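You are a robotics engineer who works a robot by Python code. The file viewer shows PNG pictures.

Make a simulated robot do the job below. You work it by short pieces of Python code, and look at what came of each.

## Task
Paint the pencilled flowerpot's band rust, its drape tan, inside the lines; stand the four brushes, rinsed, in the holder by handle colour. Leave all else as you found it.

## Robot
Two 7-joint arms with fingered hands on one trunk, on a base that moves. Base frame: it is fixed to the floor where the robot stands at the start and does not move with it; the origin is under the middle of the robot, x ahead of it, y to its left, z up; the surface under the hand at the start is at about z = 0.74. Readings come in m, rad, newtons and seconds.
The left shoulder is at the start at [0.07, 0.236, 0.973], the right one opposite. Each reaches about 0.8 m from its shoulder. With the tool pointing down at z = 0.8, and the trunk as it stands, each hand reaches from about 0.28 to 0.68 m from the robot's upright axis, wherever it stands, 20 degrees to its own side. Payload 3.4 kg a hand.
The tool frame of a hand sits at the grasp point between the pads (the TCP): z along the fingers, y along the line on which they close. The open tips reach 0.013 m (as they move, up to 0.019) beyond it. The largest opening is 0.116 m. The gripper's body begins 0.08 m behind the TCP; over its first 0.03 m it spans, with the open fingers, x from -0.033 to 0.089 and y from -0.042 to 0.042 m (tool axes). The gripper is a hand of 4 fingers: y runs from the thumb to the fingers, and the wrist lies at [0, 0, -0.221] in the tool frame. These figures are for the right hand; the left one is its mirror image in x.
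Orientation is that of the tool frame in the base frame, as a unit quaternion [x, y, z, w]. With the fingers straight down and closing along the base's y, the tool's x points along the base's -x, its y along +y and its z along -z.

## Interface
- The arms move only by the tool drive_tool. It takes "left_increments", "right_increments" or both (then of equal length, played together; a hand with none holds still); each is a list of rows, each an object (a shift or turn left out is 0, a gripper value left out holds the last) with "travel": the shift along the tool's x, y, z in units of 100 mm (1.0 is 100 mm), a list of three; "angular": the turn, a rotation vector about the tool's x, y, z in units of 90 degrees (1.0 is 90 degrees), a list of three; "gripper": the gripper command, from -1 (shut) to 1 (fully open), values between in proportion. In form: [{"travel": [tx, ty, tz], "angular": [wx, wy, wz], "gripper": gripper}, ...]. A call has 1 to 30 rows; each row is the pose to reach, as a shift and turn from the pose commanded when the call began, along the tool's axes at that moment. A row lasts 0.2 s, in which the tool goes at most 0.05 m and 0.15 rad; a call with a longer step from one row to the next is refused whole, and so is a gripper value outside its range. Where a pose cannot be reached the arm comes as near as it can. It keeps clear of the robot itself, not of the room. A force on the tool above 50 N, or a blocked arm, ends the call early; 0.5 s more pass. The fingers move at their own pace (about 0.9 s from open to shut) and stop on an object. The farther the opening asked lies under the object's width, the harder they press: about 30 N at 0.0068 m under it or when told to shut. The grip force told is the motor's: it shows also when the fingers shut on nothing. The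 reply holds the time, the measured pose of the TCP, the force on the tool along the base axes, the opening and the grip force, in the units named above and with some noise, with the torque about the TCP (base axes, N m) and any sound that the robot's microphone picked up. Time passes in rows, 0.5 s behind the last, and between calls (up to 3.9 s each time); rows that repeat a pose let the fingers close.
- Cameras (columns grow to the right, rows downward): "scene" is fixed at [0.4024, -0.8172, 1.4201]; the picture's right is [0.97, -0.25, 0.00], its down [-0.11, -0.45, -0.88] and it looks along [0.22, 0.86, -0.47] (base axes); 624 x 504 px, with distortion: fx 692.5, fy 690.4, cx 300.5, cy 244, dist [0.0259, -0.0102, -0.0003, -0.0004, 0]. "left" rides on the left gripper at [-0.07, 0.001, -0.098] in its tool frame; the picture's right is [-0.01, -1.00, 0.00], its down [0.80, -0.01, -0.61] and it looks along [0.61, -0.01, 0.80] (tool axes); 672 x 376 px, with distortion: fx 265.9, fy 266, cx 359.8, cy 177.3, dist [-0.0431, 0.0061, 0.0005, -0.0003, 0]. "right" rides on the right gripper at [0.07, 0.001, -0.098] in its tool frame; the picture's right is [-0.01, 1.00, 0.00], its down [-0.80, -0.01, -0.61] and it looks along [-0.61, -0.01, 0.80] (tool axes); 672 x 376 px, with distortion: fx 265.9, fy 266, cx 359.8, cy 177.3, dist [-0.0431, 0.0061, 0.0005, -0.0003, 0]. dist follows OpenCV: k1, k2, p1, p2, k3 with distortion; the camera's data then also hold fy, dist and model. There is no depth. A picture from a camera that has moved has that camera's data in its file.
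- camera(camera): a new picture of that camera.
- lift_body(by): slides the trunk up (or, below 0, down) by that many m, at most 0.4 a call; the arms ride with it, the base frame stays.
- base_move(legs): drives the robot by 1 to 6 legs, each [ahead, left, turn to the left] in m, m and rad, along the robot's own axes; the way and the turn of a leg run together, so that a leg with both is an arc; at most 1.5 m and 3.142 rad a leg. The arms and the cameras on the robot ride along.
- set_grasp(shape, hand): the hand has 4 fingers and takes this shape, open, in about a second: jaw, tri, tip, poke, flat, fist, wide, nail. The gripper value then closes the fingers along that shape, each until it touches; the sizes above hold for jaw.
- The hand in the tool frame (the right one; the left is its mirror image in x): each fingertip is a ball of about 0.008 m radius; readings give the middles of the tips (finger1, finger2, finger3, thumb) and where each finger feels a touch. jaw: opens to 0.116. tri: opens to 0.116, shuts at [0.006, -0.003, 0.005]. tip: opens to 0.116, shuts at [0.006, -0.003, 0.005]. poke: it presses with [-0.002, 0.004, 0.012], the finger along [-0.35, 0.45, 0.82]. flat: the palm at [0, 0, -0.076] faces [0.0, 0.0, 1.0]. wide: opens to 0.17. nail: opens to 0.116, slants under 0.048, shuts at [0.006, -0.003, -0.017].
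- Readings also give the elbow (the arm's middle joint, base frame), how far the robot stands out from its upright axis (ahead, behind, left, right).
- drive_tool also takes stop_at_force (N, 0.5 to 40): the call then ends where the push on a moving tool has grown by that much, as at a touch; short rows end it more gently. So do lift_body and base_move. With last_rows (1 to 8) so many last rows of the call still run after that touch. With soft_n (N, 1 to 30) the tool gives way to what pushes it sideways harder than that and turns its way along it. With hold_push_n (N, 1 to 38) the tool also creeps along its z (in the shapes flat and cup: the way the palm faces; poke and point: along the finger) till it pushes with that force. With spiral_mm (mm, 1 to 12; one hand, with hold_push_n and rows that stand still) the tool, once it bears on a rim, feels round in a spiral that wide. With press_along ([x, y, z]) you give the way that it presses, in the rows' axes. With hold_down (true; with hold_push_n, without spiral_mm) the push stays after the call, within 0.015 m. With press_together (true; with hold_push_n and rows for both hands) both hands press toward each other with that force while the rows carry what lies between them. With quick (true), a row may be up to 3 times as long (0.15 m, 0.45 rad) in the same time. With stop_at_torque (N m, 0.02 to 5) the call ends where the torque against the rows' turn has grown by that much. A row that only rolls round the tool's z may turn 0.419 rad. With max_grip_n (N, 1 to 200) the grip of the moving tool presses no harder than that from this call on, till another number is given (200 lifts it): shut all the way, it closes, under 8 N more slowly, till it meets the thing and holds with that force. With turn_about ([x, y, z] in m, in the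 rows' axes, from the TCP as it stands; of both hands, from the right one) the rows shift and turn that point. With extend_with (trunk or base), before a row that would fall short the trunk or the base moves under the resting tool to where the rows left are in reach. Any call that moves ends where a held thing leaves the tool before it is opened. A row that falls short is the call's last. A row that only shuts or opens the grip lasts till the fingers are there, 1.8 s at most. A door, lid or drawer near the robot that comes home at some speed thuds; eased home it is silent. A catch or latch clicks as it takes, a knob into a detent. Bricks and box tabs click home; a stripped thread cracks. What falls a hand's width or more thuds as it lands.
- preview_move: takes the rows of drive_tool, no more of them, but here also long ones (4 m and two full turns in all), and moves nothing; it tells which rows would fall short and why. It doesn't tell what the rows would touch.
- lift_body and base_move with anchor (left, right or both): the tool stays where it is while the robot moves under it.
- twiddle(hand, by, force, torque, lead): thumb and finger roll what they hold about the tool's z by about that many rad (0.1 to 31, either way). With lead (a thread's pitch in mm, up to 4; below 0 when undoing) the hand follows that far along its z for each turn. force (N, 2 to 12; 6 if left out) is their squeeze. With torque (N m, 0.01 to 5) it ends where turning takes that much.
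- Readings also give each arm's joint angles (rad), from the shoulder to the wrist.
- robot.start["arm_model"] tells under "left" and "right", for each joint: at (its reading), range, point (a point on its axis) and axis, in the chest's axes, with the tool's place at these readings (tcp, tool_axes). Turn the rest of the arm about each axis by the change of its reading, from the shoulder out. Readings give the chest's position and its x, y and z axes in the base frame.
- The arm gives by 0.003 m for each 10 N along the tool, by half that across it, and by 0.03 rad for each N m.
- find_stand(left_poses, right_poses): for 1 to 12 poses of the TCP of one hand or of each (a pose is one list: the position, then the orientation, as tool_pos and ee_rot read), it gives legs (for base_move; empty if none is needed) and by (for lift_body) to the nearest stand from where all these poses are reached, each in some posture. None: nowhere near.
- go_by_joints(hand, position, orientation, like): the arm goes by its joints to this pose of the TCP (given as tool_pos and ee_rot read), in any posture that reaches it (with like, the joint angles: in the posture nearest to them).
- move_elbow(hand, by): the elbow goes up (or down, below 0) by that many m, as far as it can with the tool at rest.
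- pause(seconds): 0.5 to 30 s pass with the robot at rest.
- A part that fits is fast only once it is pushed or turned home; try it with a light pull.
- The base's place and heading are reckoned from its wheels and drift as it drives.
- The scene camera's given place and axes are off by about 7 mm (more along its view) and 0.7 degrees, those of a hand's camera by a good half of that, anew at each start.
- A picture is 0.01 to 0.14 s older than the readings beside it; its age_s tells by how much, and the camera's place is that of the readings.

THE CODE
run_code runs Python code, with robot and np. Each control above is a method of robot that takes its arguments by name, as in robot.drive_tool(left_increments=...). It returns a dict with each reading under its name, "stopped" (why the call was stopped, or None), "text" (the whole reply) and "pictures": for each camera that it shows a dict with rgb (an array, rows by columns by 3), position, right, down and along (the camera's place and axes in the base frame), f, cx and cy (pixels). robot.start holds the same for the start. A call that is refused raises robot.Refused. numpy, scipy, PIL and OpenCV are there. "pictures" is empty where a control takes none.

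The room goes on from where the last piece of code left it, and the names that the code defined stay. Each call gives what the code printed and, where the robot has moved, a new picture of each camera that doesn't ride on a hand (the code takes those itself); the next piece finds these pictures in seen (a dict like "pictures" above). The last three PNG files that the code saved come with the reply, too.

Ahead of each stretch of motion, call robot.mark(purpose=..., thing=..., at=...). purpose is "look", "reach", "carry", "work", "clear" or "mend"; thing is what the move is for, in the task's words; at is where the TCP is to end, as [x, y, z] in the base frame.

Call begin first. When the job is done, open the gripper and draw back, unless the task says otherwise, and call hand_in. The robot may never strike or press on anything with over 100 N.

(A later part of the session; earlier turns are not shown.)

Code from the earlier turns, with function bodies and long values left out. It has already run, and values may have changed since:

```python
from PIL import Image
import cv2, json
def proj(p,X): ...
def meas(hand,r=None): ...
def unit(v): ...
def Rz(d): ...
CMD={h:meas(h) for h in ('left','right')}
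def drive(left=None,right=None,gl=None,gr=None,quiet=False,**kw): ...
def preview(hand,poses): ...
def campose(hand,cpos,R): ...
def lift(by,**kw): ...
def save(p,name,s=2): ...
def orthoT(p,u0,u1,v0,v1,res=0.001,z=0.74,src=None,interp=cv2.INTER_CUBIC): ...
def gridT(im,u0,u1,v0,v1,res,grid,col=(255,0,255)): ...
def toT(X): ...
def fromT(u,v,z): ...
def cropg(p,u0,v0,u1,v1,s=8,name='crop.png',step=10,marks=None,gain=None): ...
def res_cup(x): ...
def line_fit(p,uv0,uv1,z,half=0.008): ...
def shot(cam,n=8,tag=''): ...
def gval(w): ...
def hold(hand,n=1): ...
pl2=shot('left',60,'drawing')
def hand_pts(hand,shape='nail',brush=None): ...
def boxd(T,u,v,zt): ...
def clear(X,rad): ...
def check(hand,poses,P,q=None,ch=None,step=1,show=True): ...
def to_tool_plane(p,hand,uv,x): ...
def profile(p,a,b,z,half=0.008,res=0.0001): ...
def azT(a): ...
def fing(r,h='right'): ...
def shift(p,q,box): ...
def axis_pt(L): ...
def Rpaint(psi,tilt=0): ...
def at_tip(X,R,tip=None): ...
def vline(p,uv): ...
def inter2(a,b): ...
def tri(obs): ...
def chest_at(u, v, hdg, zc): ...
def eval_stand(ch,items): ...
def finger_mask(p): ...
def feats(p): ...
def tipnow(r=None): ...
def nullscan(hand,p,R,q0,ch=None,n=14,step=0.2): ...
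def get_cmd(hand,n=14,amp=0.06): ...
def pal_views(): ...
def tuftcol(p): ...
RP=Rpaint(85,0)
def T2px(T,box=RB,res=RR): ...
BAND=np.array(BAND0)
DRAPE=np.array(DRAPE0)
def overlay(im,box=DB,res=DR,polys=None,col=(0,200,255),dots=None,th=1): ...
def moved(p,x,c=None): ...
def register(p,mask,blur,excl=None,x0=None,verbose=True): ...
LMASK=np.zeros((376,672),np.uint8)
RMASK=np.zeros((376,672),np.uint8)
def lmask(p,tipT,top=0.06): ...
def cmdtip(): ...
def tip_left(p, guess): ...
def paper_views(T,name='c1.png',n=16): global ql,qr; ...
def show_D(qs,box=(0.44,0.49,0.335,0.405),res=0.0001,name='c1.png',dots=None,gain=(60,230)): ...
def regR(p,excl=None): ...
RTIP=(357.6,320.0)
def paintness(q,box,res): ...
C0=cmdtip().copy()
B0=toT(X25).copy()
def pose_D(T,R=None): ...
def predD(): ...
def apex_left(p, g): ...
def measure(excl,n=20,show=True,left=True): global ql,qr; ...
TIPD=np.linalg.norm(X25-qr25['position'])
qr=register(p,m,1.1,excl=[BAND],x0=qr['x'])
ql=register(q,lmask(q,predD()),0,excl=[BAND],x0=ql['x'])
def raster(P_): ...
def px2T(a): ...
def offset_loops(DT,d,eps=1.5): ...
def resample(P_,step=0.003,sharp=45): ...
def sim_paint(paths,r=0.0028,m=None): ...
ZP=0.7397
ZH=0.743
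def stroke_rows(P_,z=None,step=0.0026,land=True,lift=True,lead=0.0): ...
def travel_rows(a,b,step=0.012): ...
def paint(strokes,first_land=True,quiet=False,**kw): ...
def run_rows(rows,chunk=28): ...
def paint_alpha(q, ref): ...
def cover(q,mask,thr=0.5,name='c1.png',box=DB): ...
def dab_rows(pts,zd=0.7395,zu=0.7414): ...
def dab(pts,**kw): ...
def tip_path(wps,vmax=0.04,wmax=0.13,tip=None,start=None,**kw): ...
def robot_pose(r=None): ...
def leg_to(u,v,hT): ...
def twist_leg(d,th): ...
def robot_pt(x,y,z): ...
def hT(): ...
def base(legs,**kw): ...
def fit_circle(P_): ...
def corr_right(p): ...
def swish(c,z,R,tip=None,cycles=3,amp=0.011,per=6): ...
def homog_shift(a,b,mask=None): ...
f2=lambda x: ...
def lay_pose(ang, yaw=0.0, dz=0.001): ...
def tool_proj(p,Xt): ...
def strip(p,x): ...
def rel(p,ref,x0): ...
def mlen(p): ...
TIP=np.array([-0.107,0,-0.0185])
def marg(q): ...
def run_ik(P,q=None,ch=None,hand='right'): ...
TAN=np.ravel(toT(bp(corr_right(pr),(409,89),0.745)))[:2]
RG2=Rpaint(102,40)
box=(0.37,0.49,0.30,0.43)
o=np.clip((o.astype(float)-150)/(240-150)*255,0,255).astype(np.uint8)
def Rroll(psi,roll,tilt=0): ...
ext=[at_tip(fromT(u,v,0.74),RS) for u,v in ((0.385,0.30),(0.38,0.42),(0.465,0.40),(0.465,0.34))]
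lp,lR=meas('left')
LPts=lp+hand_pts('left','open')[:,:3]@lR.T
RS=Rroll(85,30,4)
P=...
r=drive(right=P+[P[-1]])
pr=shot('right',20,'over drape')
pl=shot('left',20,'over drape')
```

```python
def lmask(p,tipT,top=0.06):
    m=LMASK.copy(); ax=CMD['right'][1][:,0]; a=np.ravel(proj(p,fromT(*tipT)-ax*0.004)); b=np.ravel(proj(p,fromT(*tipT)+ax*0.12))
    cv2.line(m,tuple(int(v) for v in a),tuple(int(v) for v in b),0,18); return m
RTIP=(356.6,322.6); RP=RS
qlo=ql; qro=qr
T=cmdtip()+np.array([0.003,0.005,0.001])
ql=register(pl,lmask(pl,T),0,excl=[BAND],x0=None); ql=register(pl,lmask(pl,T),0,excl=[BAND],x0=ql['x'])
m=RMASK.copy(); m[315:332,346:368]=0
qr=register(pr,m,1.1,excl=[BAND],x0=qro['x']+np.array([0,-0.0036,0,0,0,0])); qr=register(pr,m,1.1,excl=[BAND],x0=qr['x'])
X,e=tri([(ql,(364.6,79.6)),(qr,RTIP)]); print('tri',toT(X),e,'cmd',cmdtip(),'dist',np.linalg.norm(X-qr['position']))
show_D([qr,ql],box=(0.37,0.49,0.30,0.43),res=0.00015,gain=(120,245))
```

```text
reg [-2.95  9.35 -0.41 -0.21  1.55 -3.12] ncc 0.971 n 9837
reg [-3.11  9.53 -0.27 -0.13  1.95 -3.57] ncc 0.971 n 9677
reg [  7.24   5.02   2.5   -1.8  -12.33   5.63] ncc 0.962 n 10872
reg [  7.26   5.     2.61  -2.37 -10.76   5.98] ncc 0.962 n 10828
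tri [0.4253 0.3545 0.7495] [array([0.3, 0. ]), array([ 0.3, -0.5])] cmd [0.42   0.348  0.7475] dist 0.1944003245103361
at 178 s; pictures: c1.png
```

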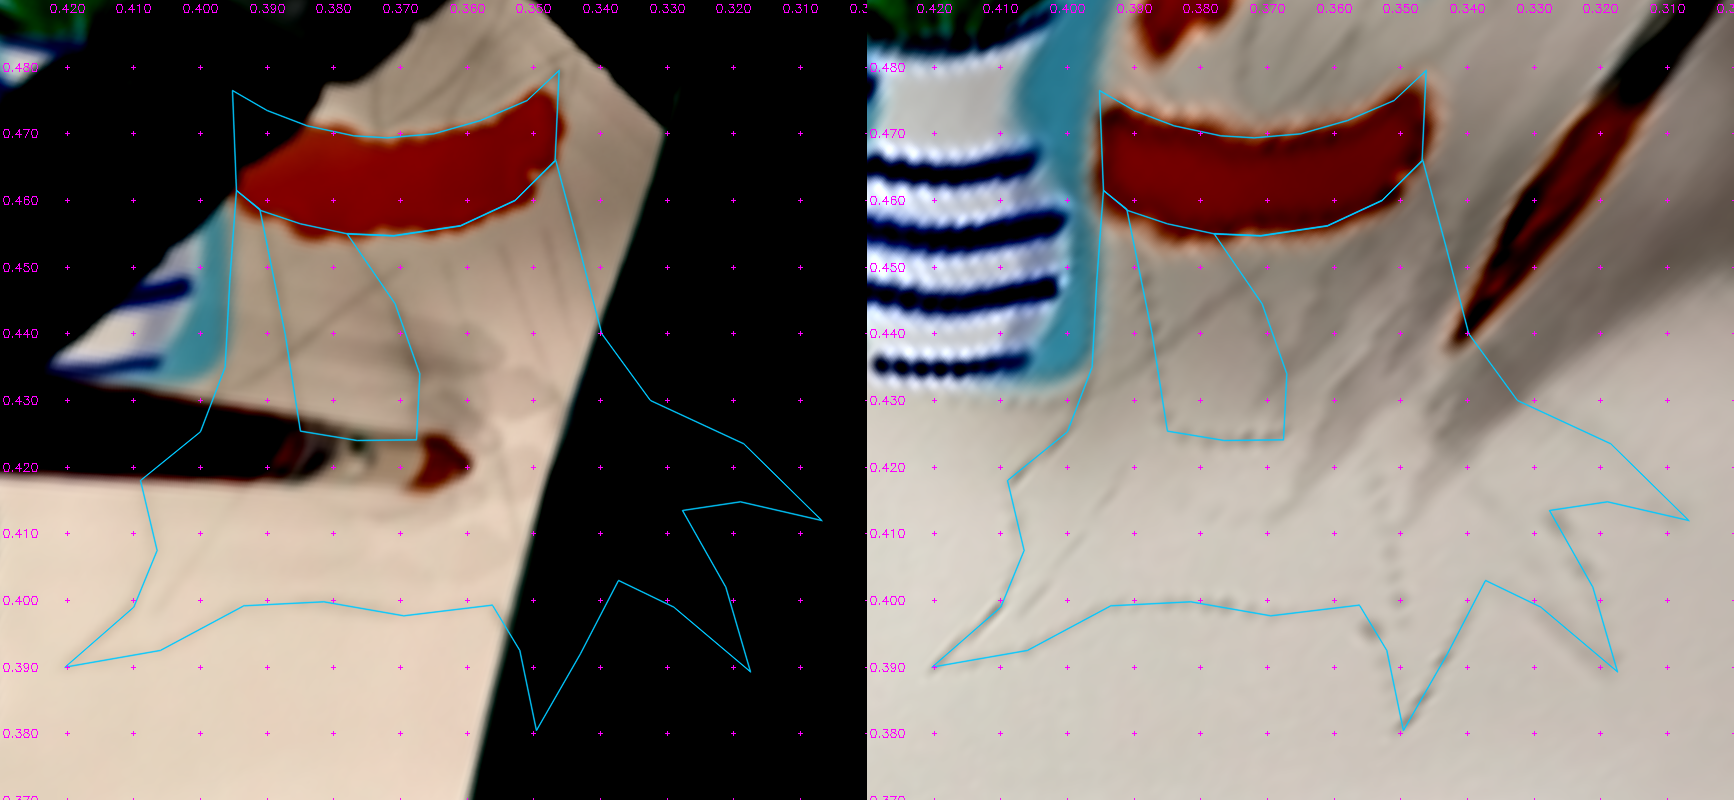

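```python
C0=cmdtip(); B0=toT(X); TIPD=0.1944
def line_rows(a,b,z,step=0.003):
    a=np.array(a);b=np.array(b); n=max(1,int(round(np.linalg.norm(b-a)/step))); return [np.r_[a+(b-a)*k/n,z] for k in range(1,n+1)]
rows=[np.r_[0.418,0.372,0.746],np.r_[0.412,0.388,0.7435],np.r_[0.411,0.393,0.7415],np.r_[0.411,0.392,0.7402],np.r_[0.411,0.390,0.7393]]+line_rows((0.411,0.390),(0.411,0.363),0.7393)+[np.r_[0.411,0.363,0.7393]]*2
r=run_rows(rows); fing(r)
pr=shot('right',16,'test1'); pl=shot('left',16,'test1')
EX=[BAND,DRAPE]
ql=register(pl,lmask(pl,predD()),0,excl=[BAND,np.array([[0.405,0.355],[0.405,0.397],[0.418,0.397],[0.418,0.355]])],x0=ql['x'])
qr=register(pr,m,1.1,excl=[BAND,np.array([[0.405,0.355],[0.405,0.397],[0.418,0.397],[0.418,0.355]])],x0=qr['x'])
show_D([qr,ql],box=(0.39,0.44,0.34,0.41),res=0.00008,gain=(80,245),dots=[x[:2] for x in rows[3:]])
cropg(pr,320,280,400,350,s=8,name='c2.png')
```

```text
w 0.0033 gf 7.4 meanF [0.03, -0.1, 0.2] 
  tips [[0.0187, 0.0095, -0.0178], [-0.0198, 0.0091, -0.0179], [-0.0181, -0.0102, -0.0178], [0.0198, -0.0094, -0.0175]] 
  touch [[0.0189, 0.0034, -0.0179], [-0.0188, 0.0033, -0.0179], [-0.0188, -0.0047, -0.0191], [0.0186, -0.003, -0.0184]]
reg [-3.28  9.62 -0.19  0.24  2.21 -3.67] ncc 0.962 n 9168
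reg [ 6.97  4.78  2.73 -1.12 -5.99  7.54] ncc 0.96 n 10464
at 181 s; pictures: scene, c1.png, c2.png
```

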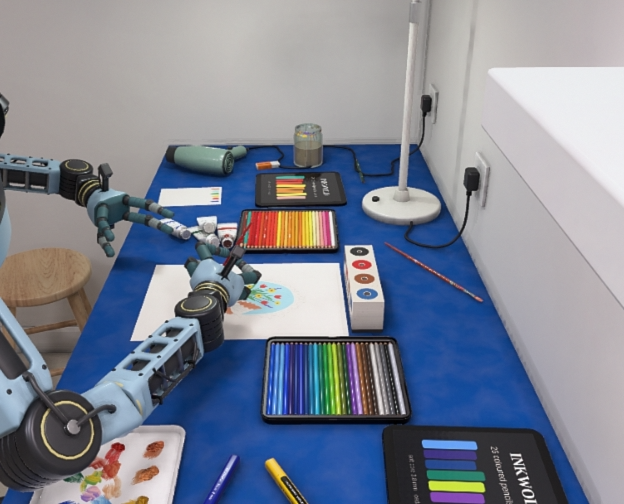

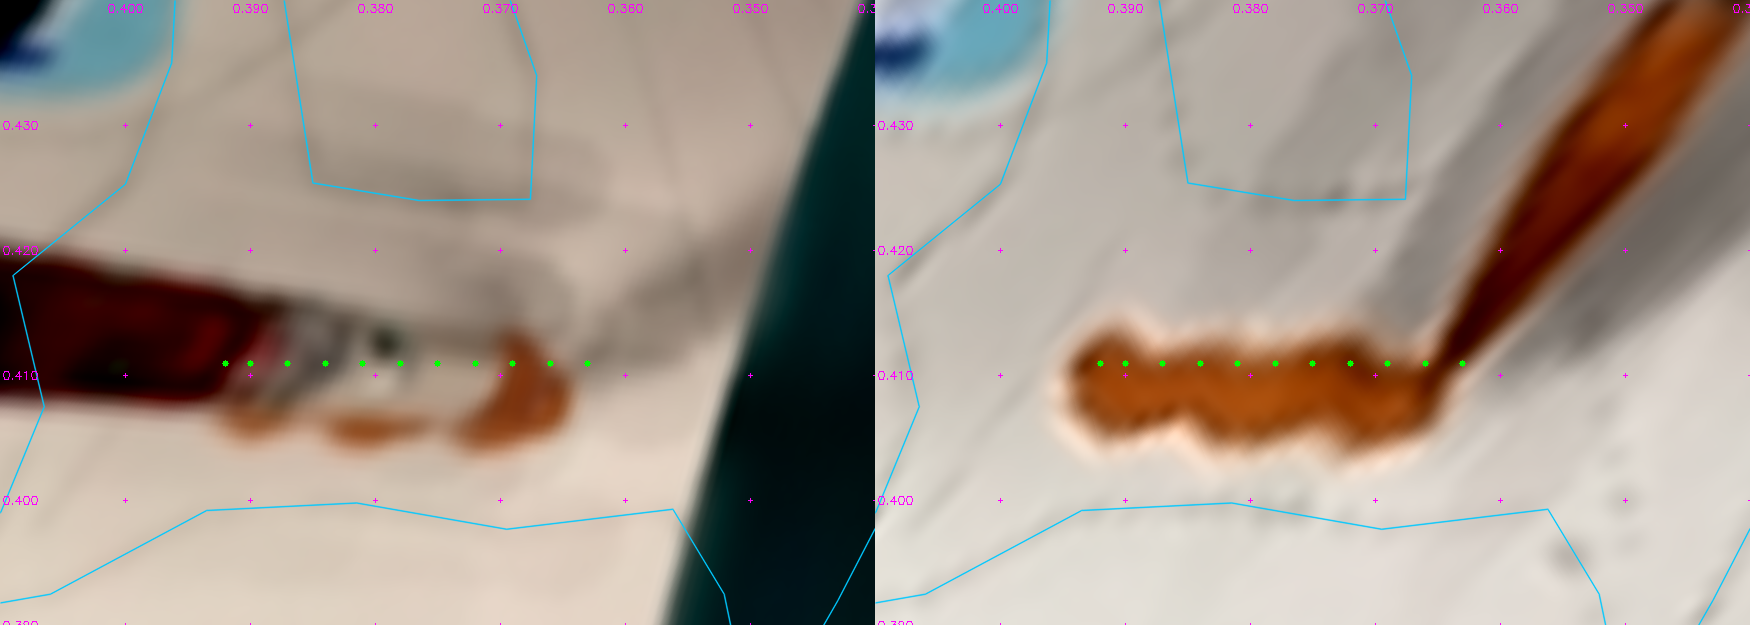

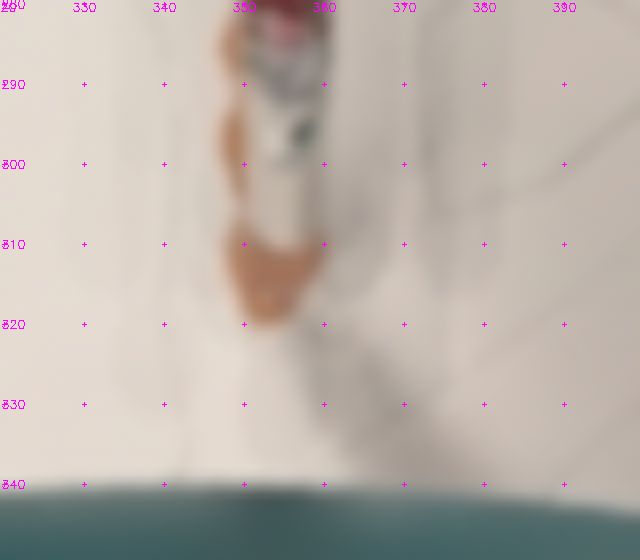

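```python
z=0.7397
rows=line_rows((0.411,0.363),(0.412,0.357),z)+line_rows((0.412,0.357),(0.448,0.359),z)+[np.r_[0.448,0.359,0.7415],np.r_[0.443,0.349,0.7415],np.r_[0.441,0.348,0.7403]]+line_rows((0.441,0.348),(0.417,0.342),z)+[np.r_[0.417,0.342,0.7415],np.r_[0.417,0.338,0.746]]
r=run_rows(rows,30); fing(r)
def views(n=16,show=False):
    global qr,ql,pr,pl
    pr=shot('right',n,'paint'); pl=shot('left',n,'paint'); m=RMASK.copy(); m[315:332,346:368]=0
    ql=register(pl,lmask(pl,predD()),0,excl=EX,x0=ql['x'],verbose=show); qr=register(pr,m,1.1,excl=EX,x0=qr['x'],verbose=show)
views(show=True)
show_D([qr,ql],box=(0.39,0.465,0.33,0.40),res=0.00008,gain=(80,245),dots=[x[:2] for x in rows if x[2]<0.741])
cropg(pr,320,280,400,350,s=8,name='c2.png')
```

```text
w 0.0033 gf 6.9 meanF None 
  tips [[0.0187, 0.0095, -0.0178], [-0.0198, 0.0091, -0.0179], [-0.0186, -0.0096, -0.0182], [0.0198, -0.0094, -0.0175]] 
  touch [[0.0185, 0.0028, -0.0182], [-0.0186, 0.0033, -0.0191], [-0.0188, -0.004, -0.0178], [0.0176, -0.0027, -0.0188]]
reg [-3.25  9.65 -0.17 -0.33  2.26 -3.82] ncc 0.981 n 8031
reg [  6.24   4.21   4.06 -16.52  20.05   2.39] ncc 0.859 n 7421
at 187 s; pictures: scene, c1.png, c2.png
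```

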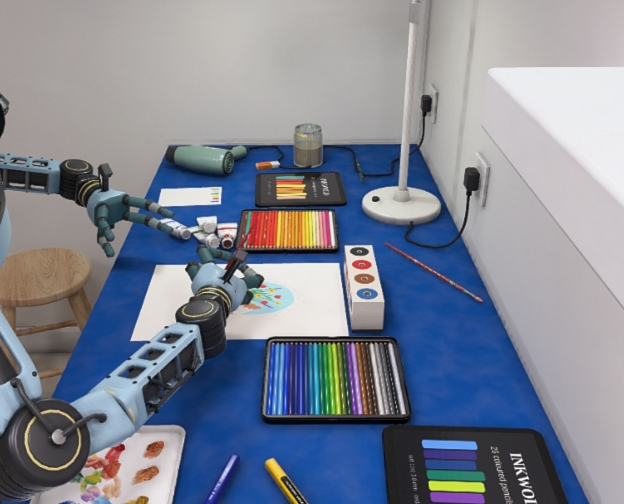

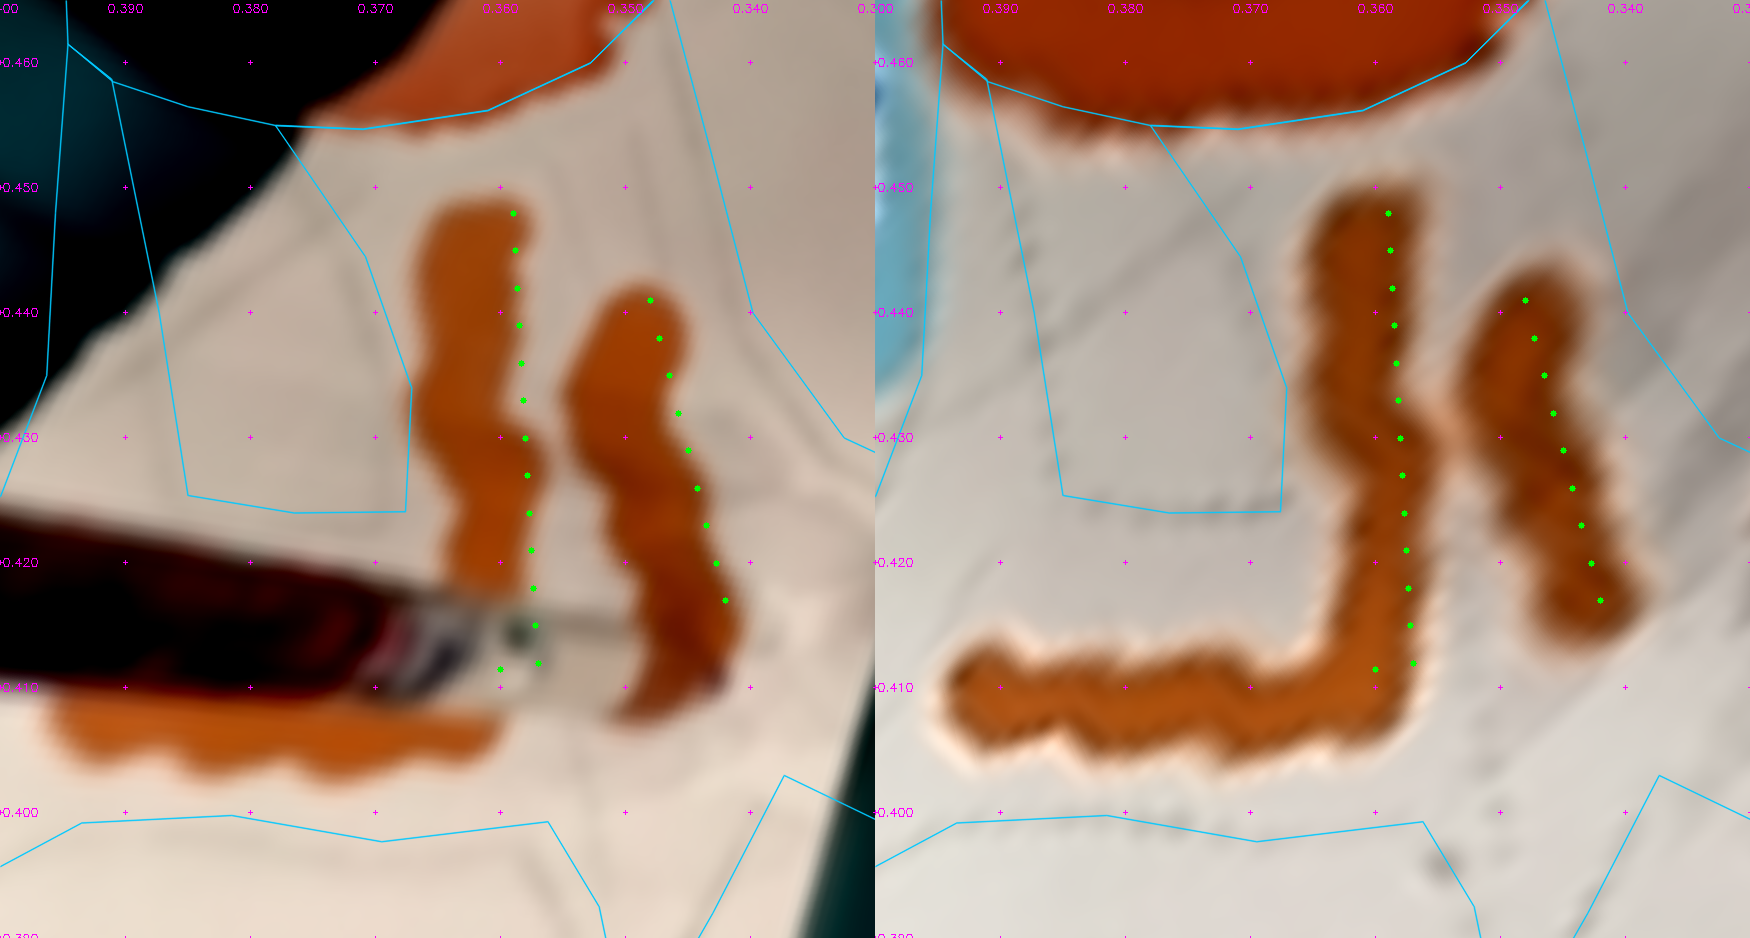

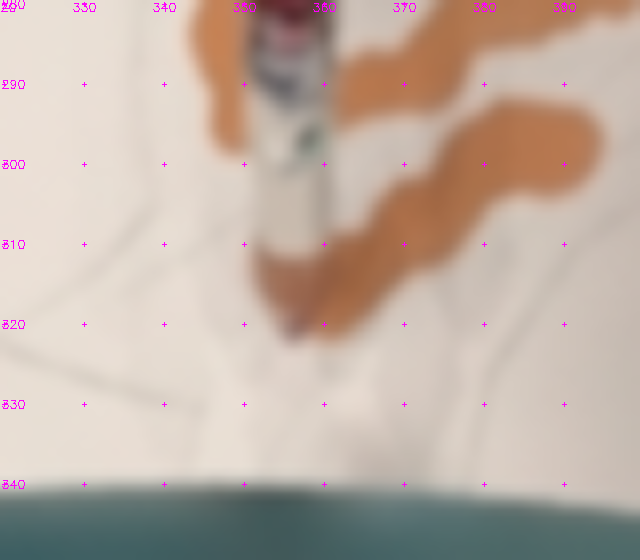

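```python
FILL=[[(0.4095,0.335),(0.425,0.3355)],
      [(0.4075,0.3415),(0.434,0.3428)],
      [(0.399,0.348),(0.416,0.348)],
      [(0.436,0.3495),(0.4535,0.351)],
      [(0.4055,0.354),(0.452,0.3555)],
      [(0.4185,0.361),(0.4185,0.398)],
      [(0.405,0.3995),(0.416,0.400)],
      [(0.419,0.3925),(0.4315,0.3917)]]
def footprint(s):
    s=np.array(s,float); d=unit(s[-1]-s[0]); o=np.array([-0.0024,0]); return np.array([s[0]+o*0.6+d*0.0005,s[-1]+o-(d*0.002 if abs(d[1])>0.7 else 0)])
box=(0.37,0.49,0.30,0.43); res=0.0001
o=orthoT(ql,*box,res=res,src=np.ascontiguousarray(ql['rgbf'])); o=np.clip(o,0,255).astype(np.uint8); o2=o.copy()
px=lambda T:(int(round((box[3]-T[1])/res)),int(round((box[1]-T[0])/res)))
for s in FILL:
    f=footprint(s); cv2.line(o2,px(f[0]),px(f[1]),(0,160,0),74)
o=(o*0.55+o2*0.45).astype(np.uint8); Image.fromarray(gridT(overlay(o,box,res),*box,res,0.01)).save('c1.png')
```

```text
at 187 s; pictures: c1.png
```

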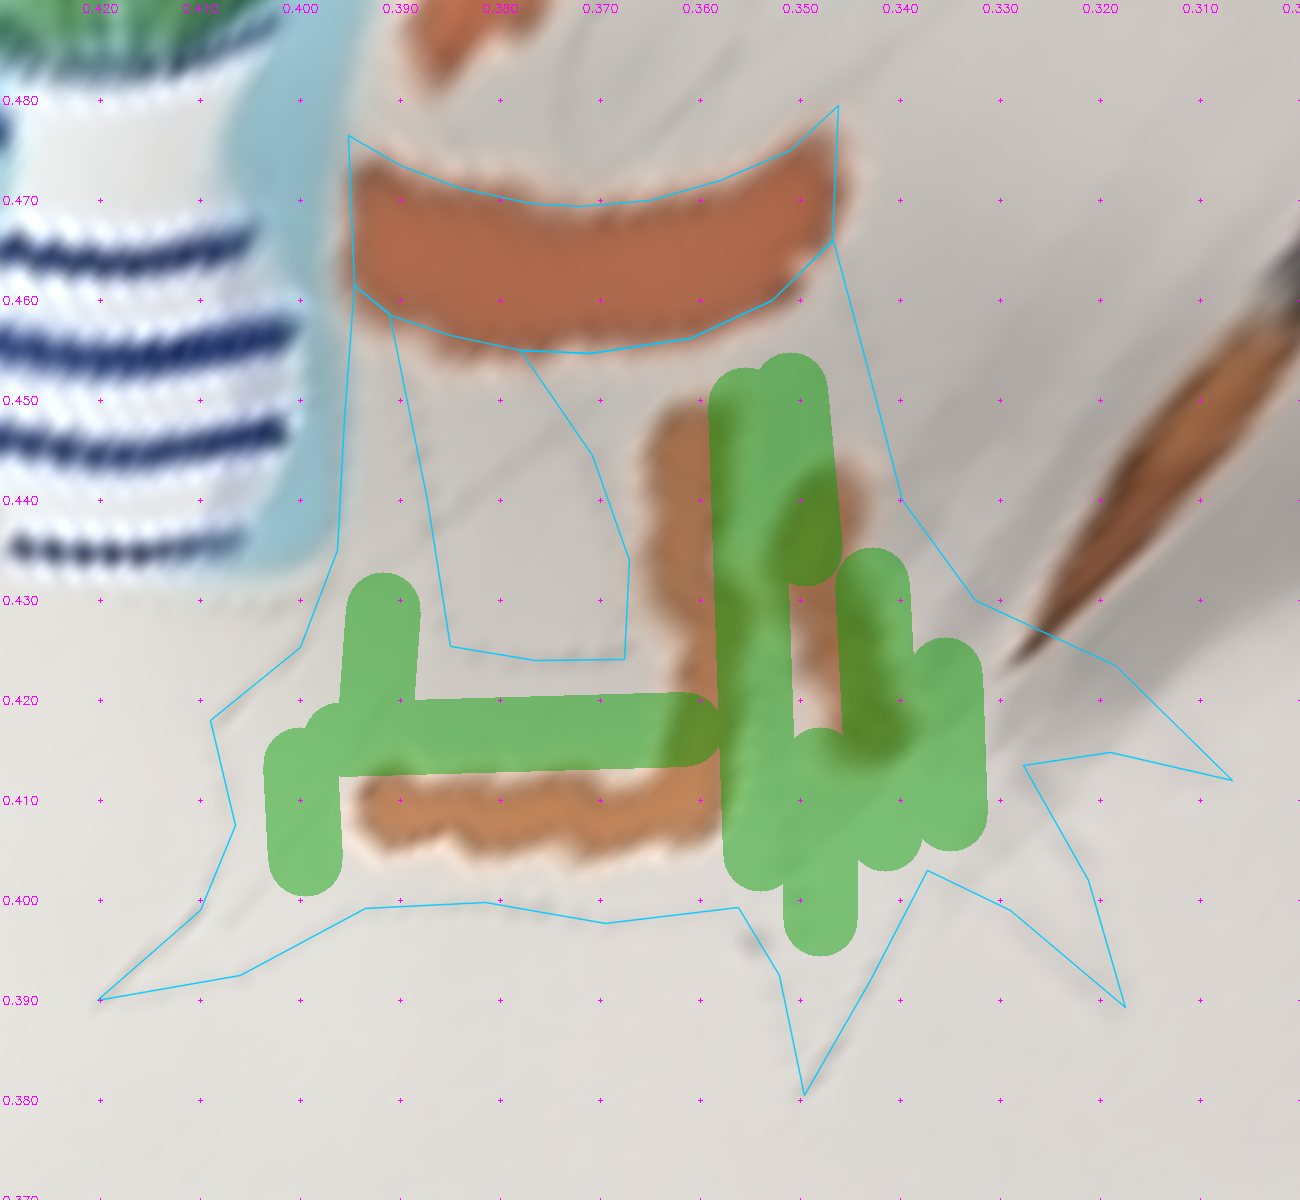

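```python
def sl_rows(s,z=0.7397,step=0.0035):
    s=np.array(s,float); d=unit(s[1]-s[0]); rows=[np.r_[s[0]-d*0.002,0.7418],np.r_[s[0]-d*0.0008,0.7404],np.r_[s[0],z]]
    for a,b in zip(s[:-1],s[1:]): rows+=line_rows(a,b,z,step)
    return rows+[np.r_[s[-1],0.7412],np.r_[s[-1],0.7432]]
def fill(strokes,**kw):
    cur=predD(); groups=[]; g=[]
    for s in strokes:
        rows=sl_rows(s,**kw); n=max(1,int(np.ceil(np.linalg.norm(rows[0][:2]-cur[:2])/0.016)))
        rows=[np.r_[cur[:2]+(rows[0][:2]-cur[:2])*(k+1)/n,0.7435] for k in range(n)]+rows
        if len(g)+len(rows)>30 and g: groups.append(g); g=[]
        g+=rows; cur=rows[-1]
    groups.append(g)
    for g in groups:
        r=drive(right=[pose_D(x) for x in g],quiet=True)
        if r['stopped'] or 'out of reach' in r['text']: print(r['text'][-500:]); break
    print('t',r['time'],[len(g) for g in groups],r.get('right_touch')); return r
F1=[[(0.4095,0.335),(0.425,0.3352)],[(0.4075,0.3412),(0.434,0.3422)],[(0.399,0.3475),(0.4535,0.3503)]]
r=fill(F1); views()
show_D([qr,ql],box=(0.385,0.47,0.32,0.39),res=0.00009,gain=(60,245),dots=[x[:2] for s in F1 for x in sl_rows(s) if x[2]<0.740])
```

```text
t 198.1 [25, 24] [[0.0182, 0.0033, -0.0176], [-0.018, 0.0036, -0.0175], [-0.0188, -0.0036, -0.0179], [0.0179, -0.0028, -0.0177]]
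at 198 s; pictures: scene, c1.png
```

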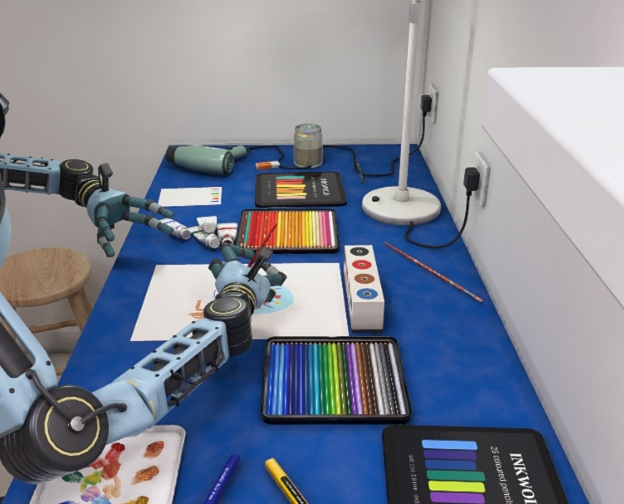

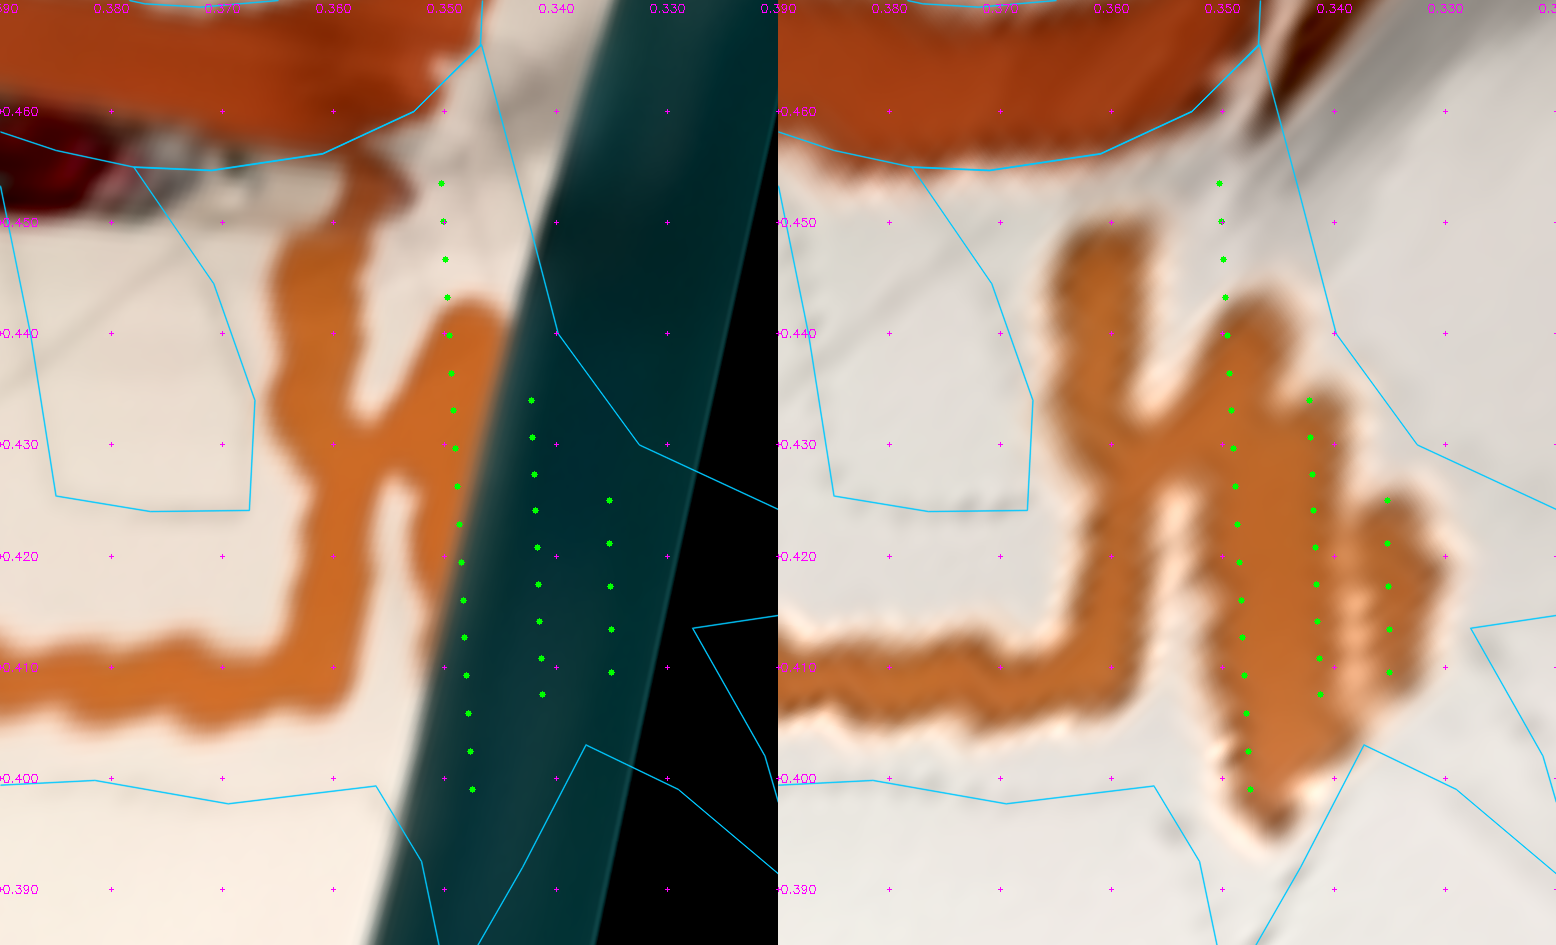

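```python
T=predD(); g=np.ravel(proj(ql,fromT(*T))); print(T,g)
cropg(pl,int(g[0])-25,int(g[1])-25,int(g[0])+25,int(g[1])+15,s=16,name='c1.png',step=5,marks=[g]); cropg(pr,335,295,385,335,s=16,name='c2.png',step=5)
uv,w=apex_left(pl,g); print(uv,w); X,e=tri([(ql,uv),(qr,RTIP)]); print(toT(X),e,qr['x'])
```

```text
[0.4535 0.3503 0.7432] [351.2461  74.6178]
[343.69    80.5027] [1.48 1.29 1.39 1.58 1.62 1.43 0.94 1.1  0.88 0.58 0.35]
[0.4541 0.3564 0.7373] [array([ 3.8, -0.1]), array([ 3.4, -6.8])] [ 0.0084  0.0031  0.0009 -0.005  -0.0012  0.009 ]
at 198 s; pictures: c1.png, c2.png
```

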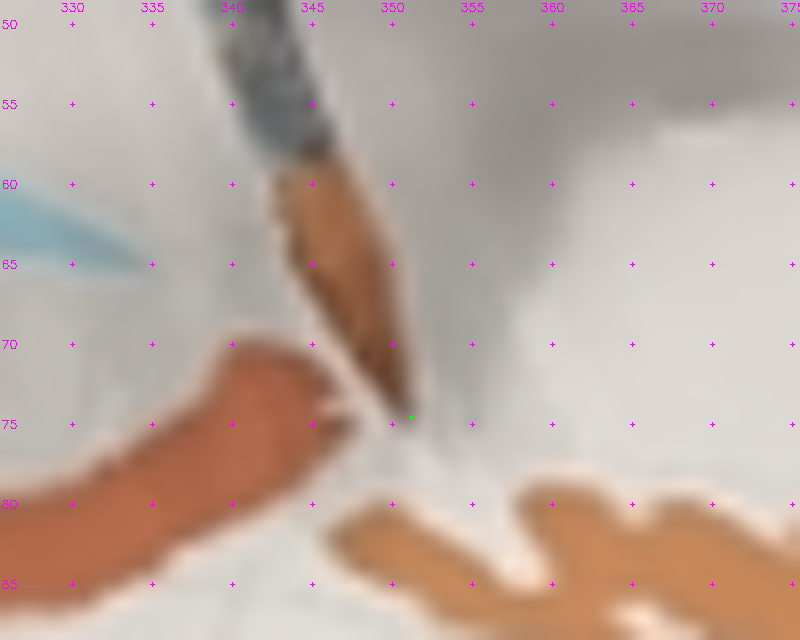

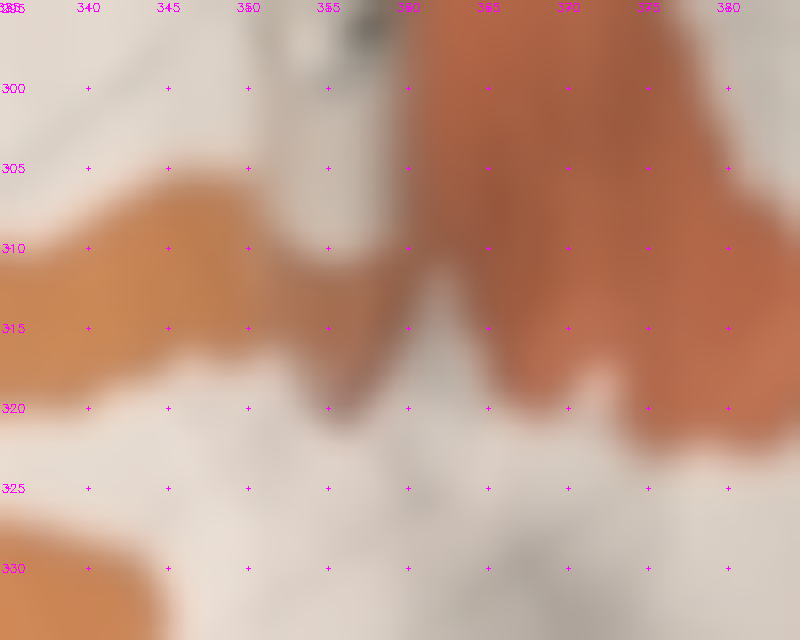

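```python
F2=[[(0.442,0.3498),(0.4535,0.3508)],[(0.4065,0.3542),(0.4515,0.3552)],[(0.4095,0.3385),(0.427,0.339)]]
r=fill(F2,z=0.7392)
F3=[[(0.418,0.362),(0.418,0.397)]]
r=fill(F3,z=0.7395); views()
show_D([qr,ql],box=(0.385,0.47,0.32,0.41),res=0.0001,gain=(60,245),dots=[x[:2] for s in F2+F3 for x in sl_rows(s) if x[2]<0.740])
```

```text
t 207.9 [9, 22, 13] [[0.0191, 0.0044, -0.0175], [-0.0192, 0.0044, -0.0186], [-0.0188, -0.0044, -0.0174], [0.0184, -0.0032, -0.0185]]
t 211.7 [17] [[0.0192, 0.0032, -0.0176], [-0.019, 0.0035, -0.0192], [-0.0185, -0.0047, -0.0178], [0.0181, -0.0026, -0.0183]]
at 212 s; pictures: scene, c1.png
```

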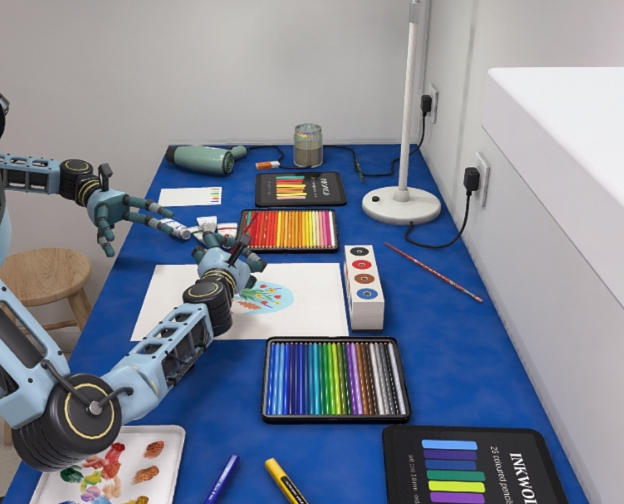

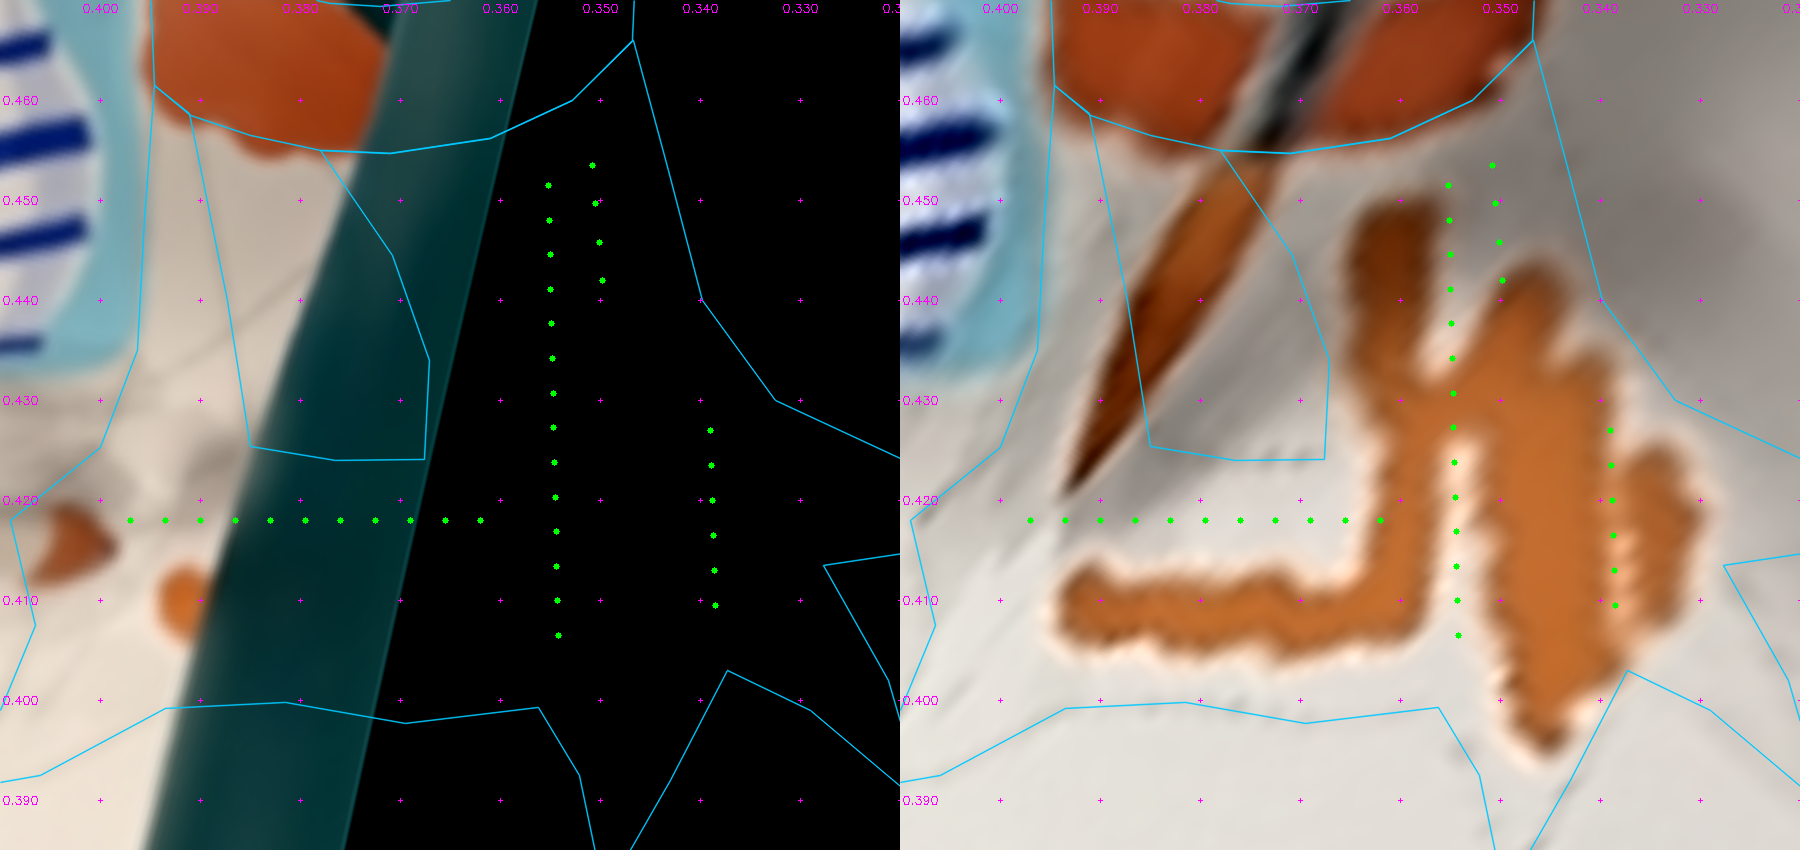

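```python
def to_palette():
    c=cmdtip(); R=CMD['right'][1]
    P=tip_path([((c[0],c[1]-0.02,0.762),R),((0.42,0.22,0.78),Rroll(90,14,16)),((0.405,0.04,0.785),Rroll(98,4,34)),((TAN[0],TAN[1]+0.006,0.768),RG2),((TAN[0],TAN[1]-0.002,0.753),RG2)],vmax=0.038)
    return P
def dip_rows(du=0.0):
    seq=((0,-0.003,0.747),(0,-0.002,0.7445),(0.002,0,0.7436),(0.003,0.002,0.7436),(0.002,0.004,0.7436),(0,0.003,0.7436),(-0.002,0.001,0.7436),(-0.003,0.002,0.7436),(-0.001,0.004,0.7436),(0.001,0.006,0.744),(0.001,0.007,0.749),(0.001,0.010,0.758),(0.002,0.016,0.768))
    return [at_tip(fromT(TAN[0]+a+du,TAN[1]+b,z),RG2) for a,b,z in seq]
def from_palette(end,start=None):
    p,R=end; t=toT(p+R@TIP)
    return tip_path([((0.41,0.06,0.79),Rroll(98,4,34)),((0.42,0.22,0.78),Rroll(90,14,16)),((t[0],t[1]-0.02,0.76),R),(tuple(t),R)],vmax=0.038,start=start)
P=to_palette(); print(len(P),preview('right',P)[:40])
robot.mark(purpose='work',thing='reload the red brush with tan paint',at=[float(x) for x in P[-1][0]])
r=drive(right=P+dip_rows()); fing(r)
pr=shot('right',12,'reloaded'); cropg(pr,300,265,410,345,s=8,name='c1.png')
```

```text
12 every row is in reach
right fingertips a
t 218.1 stopped None
  right [ 0.3855 -0.0348  0.8381] dp mm [0.9 0.5 0. ] drot [ 0.007  0.004 -0.005] F [0.0, 0.1, -1.3] w 0.0032 gf 7.1 q [0.415, 1.845, -0.972, 2.318, 2.515, -0.728, -0.112]
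  w 0.0032 gf 7.1 meanF None 
  tips [[0.0187, 0.0095, -0.0178], [-0.0191, 0.0087, -0.0177], [-0.0188, -0.0087, -0.0179], [0.0198, -0.0094, -0.0175]] 
  touch [[0.0185, 0.004, -0.0175], [-0.0187, 0.0046, -0.0182], [-0.019, -0.0045, -0.0184], [0.018, -0.0035, -0.0176]]
at 218 s; pictures: scene, c1.png
```

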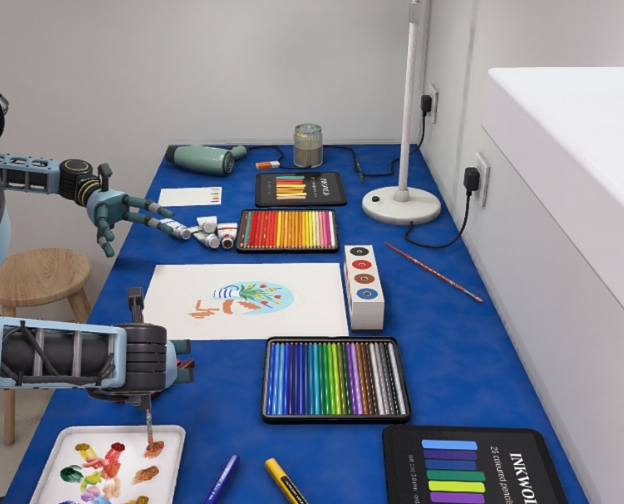

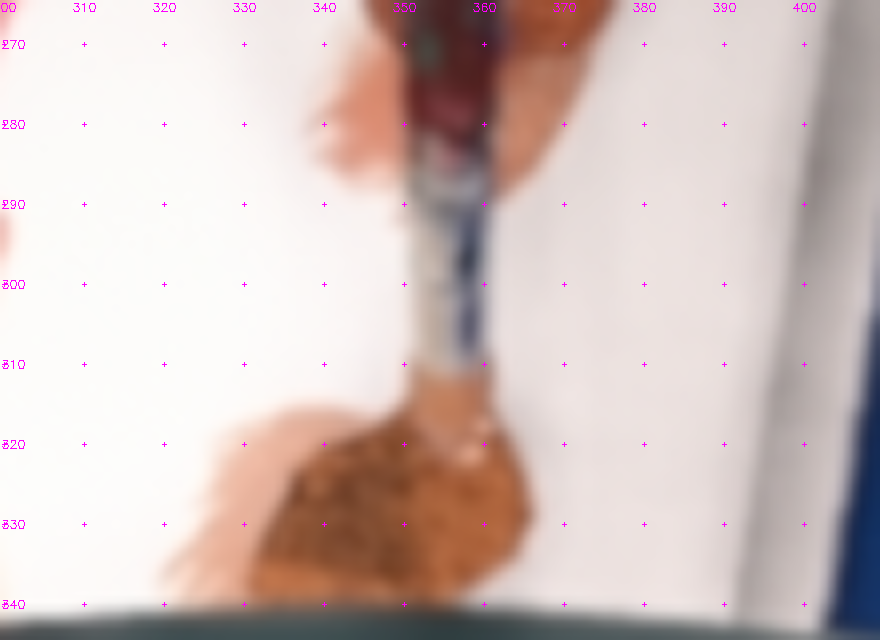

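```python
P=from_palette(pose_D((0.4075,0.338,0.745))); print(len(P),preview('right',P)[:30])
robot.mark(purpose='work',thing='paint the drape tan',at=[float(x) for x in P[-1][0]])
r=drive(right=P+[P[-1]]); views(show=True)
def tipcheck(name='c1.png',uv=None):
    T=predD(); g=np.ravel(proj(ql,fromT(*T))); print('pred',T,'left px',g)
    a=cv2.resize(np.clip(pl['rgbf'][int(g[1])-25:int(g[1])+15,int(g[0])-20:int(g[0])+20],0,255).astype(np.uint8),None,fx=16,fy=16,interpolation=cv2.INTER_CUBIC)
    o=np.array([int(g[0])-20,int(g[1])-25]); cv2.circle(a,tuple(int(v) for v in (g-o+0.5)*16),3,(0,255,0),-1)
    b=cv2.resize(np.clip(pr['rgbf'][297:337,336:376],0,255).astype(np.uint8),None,fx=16,fy=16,interpolation=cv2.INTER_CUBIC)
    g2=np.ravel(proj(qr,fromT(*T))); cv2.circle(b,tuple(int(v) for v in (g2-[336,297]+0.5)*16),3,(0,255,0),-1); cv2.circle(b,tuple(int(v) for v in (np.array(RTIP)-[336,297]+0.5)*16),3,(0,0,255),-1)
    Image.fromarray(np.hstack([a,b])).save(name); print('left origin',o,'right px',g2)
tipcheck()
```

```text
11 every row is in reach
right fi
t 221.5 stopped None
  right [0.5306 0.2283 0.8332] dp mm [ 0.2 -0.7 -0.9] drot [ 0.004  0.005 -0.002] F [0.2, 0.5, -0.5] w 0.0029 gf 6.9 q [0.342, 0.648, -0.916, 1.852, 2.105, -0.337, 0.637]
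reg [-3.51  9.76 -0.01  0.16  2.97 -4.13] ncc 0.982 n 8082
reg [  7.07   3.02   3.25 -18.43  17.85  16.91] ncc 0.911 n 7445
pred [0.4075 0.338  0.745 ] left px [384.8891  83.9293]
left origin [364  58] right px [359.6361 318.4806]
at 222 s; pictures: scene, c1.png
```

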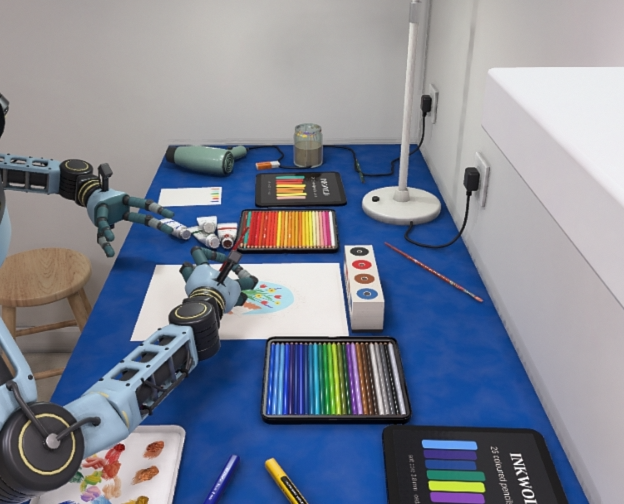

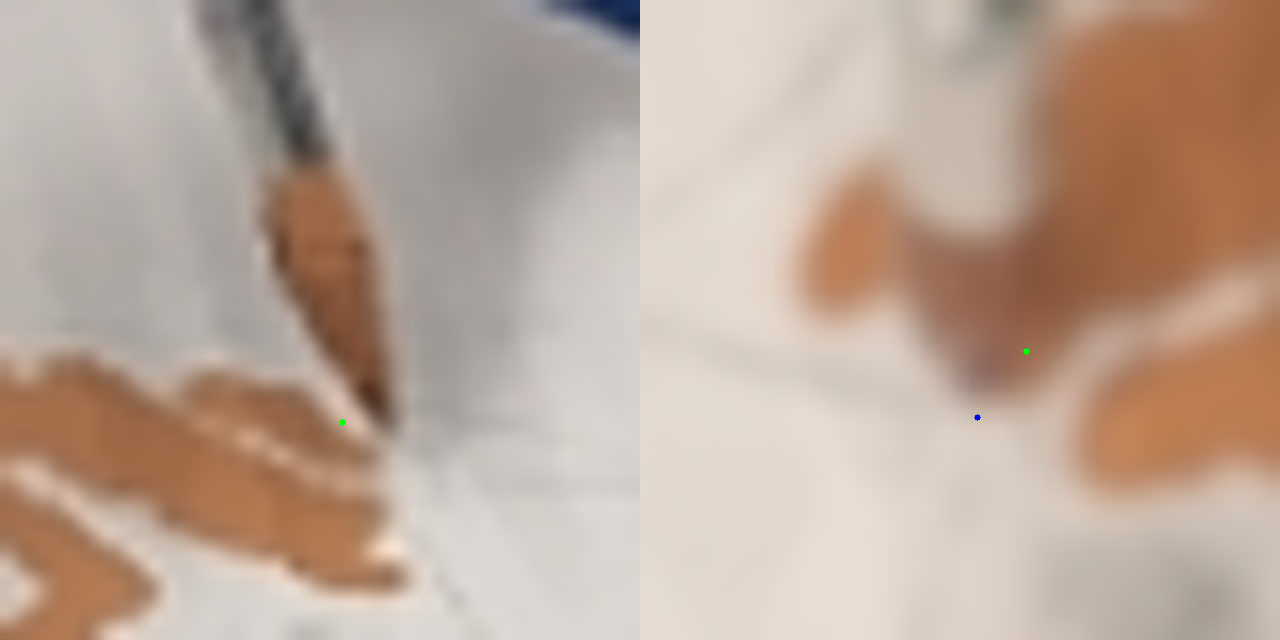

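```python
X,e=tri([(ql,(387.8,85.2)),(qr,(357.0,322.0))]); print(toT(X),e,predD())
B0=B0+np.array([-0.0010,-0.0012,0])
F2=[[(0.4095,0.3382),(0.423,0.3385)],[(0.406,0.354),(0.451,0.3555)],[(0.443,0.350),(0.4535,0.3508)]]
r=fill(F2,z=0.7397); views()
show_D([qr,ql],box=(0.385,0.47,0.32,0.41),res=0.0001,gain=(60,245),dots=[x[:2] for s in F2 for x in sl_rows(s) if x[2]<0.740])
```

```text
[0.4044 0.3366 0.7441] [array([-0.3,  0. ]), array([-0.3,  0.5])] [0.4075 0.338  0.745 ]
t 229.9 [30, 9] [[0.019, 0.0044, -0.0179], [-0.019, 0.0037, -0.0183], [-0.019, -0.0021, -0.0173], [0.0181, -0.0037, -0.0174]]
at 230 s; pictures: scene, c1.png
```

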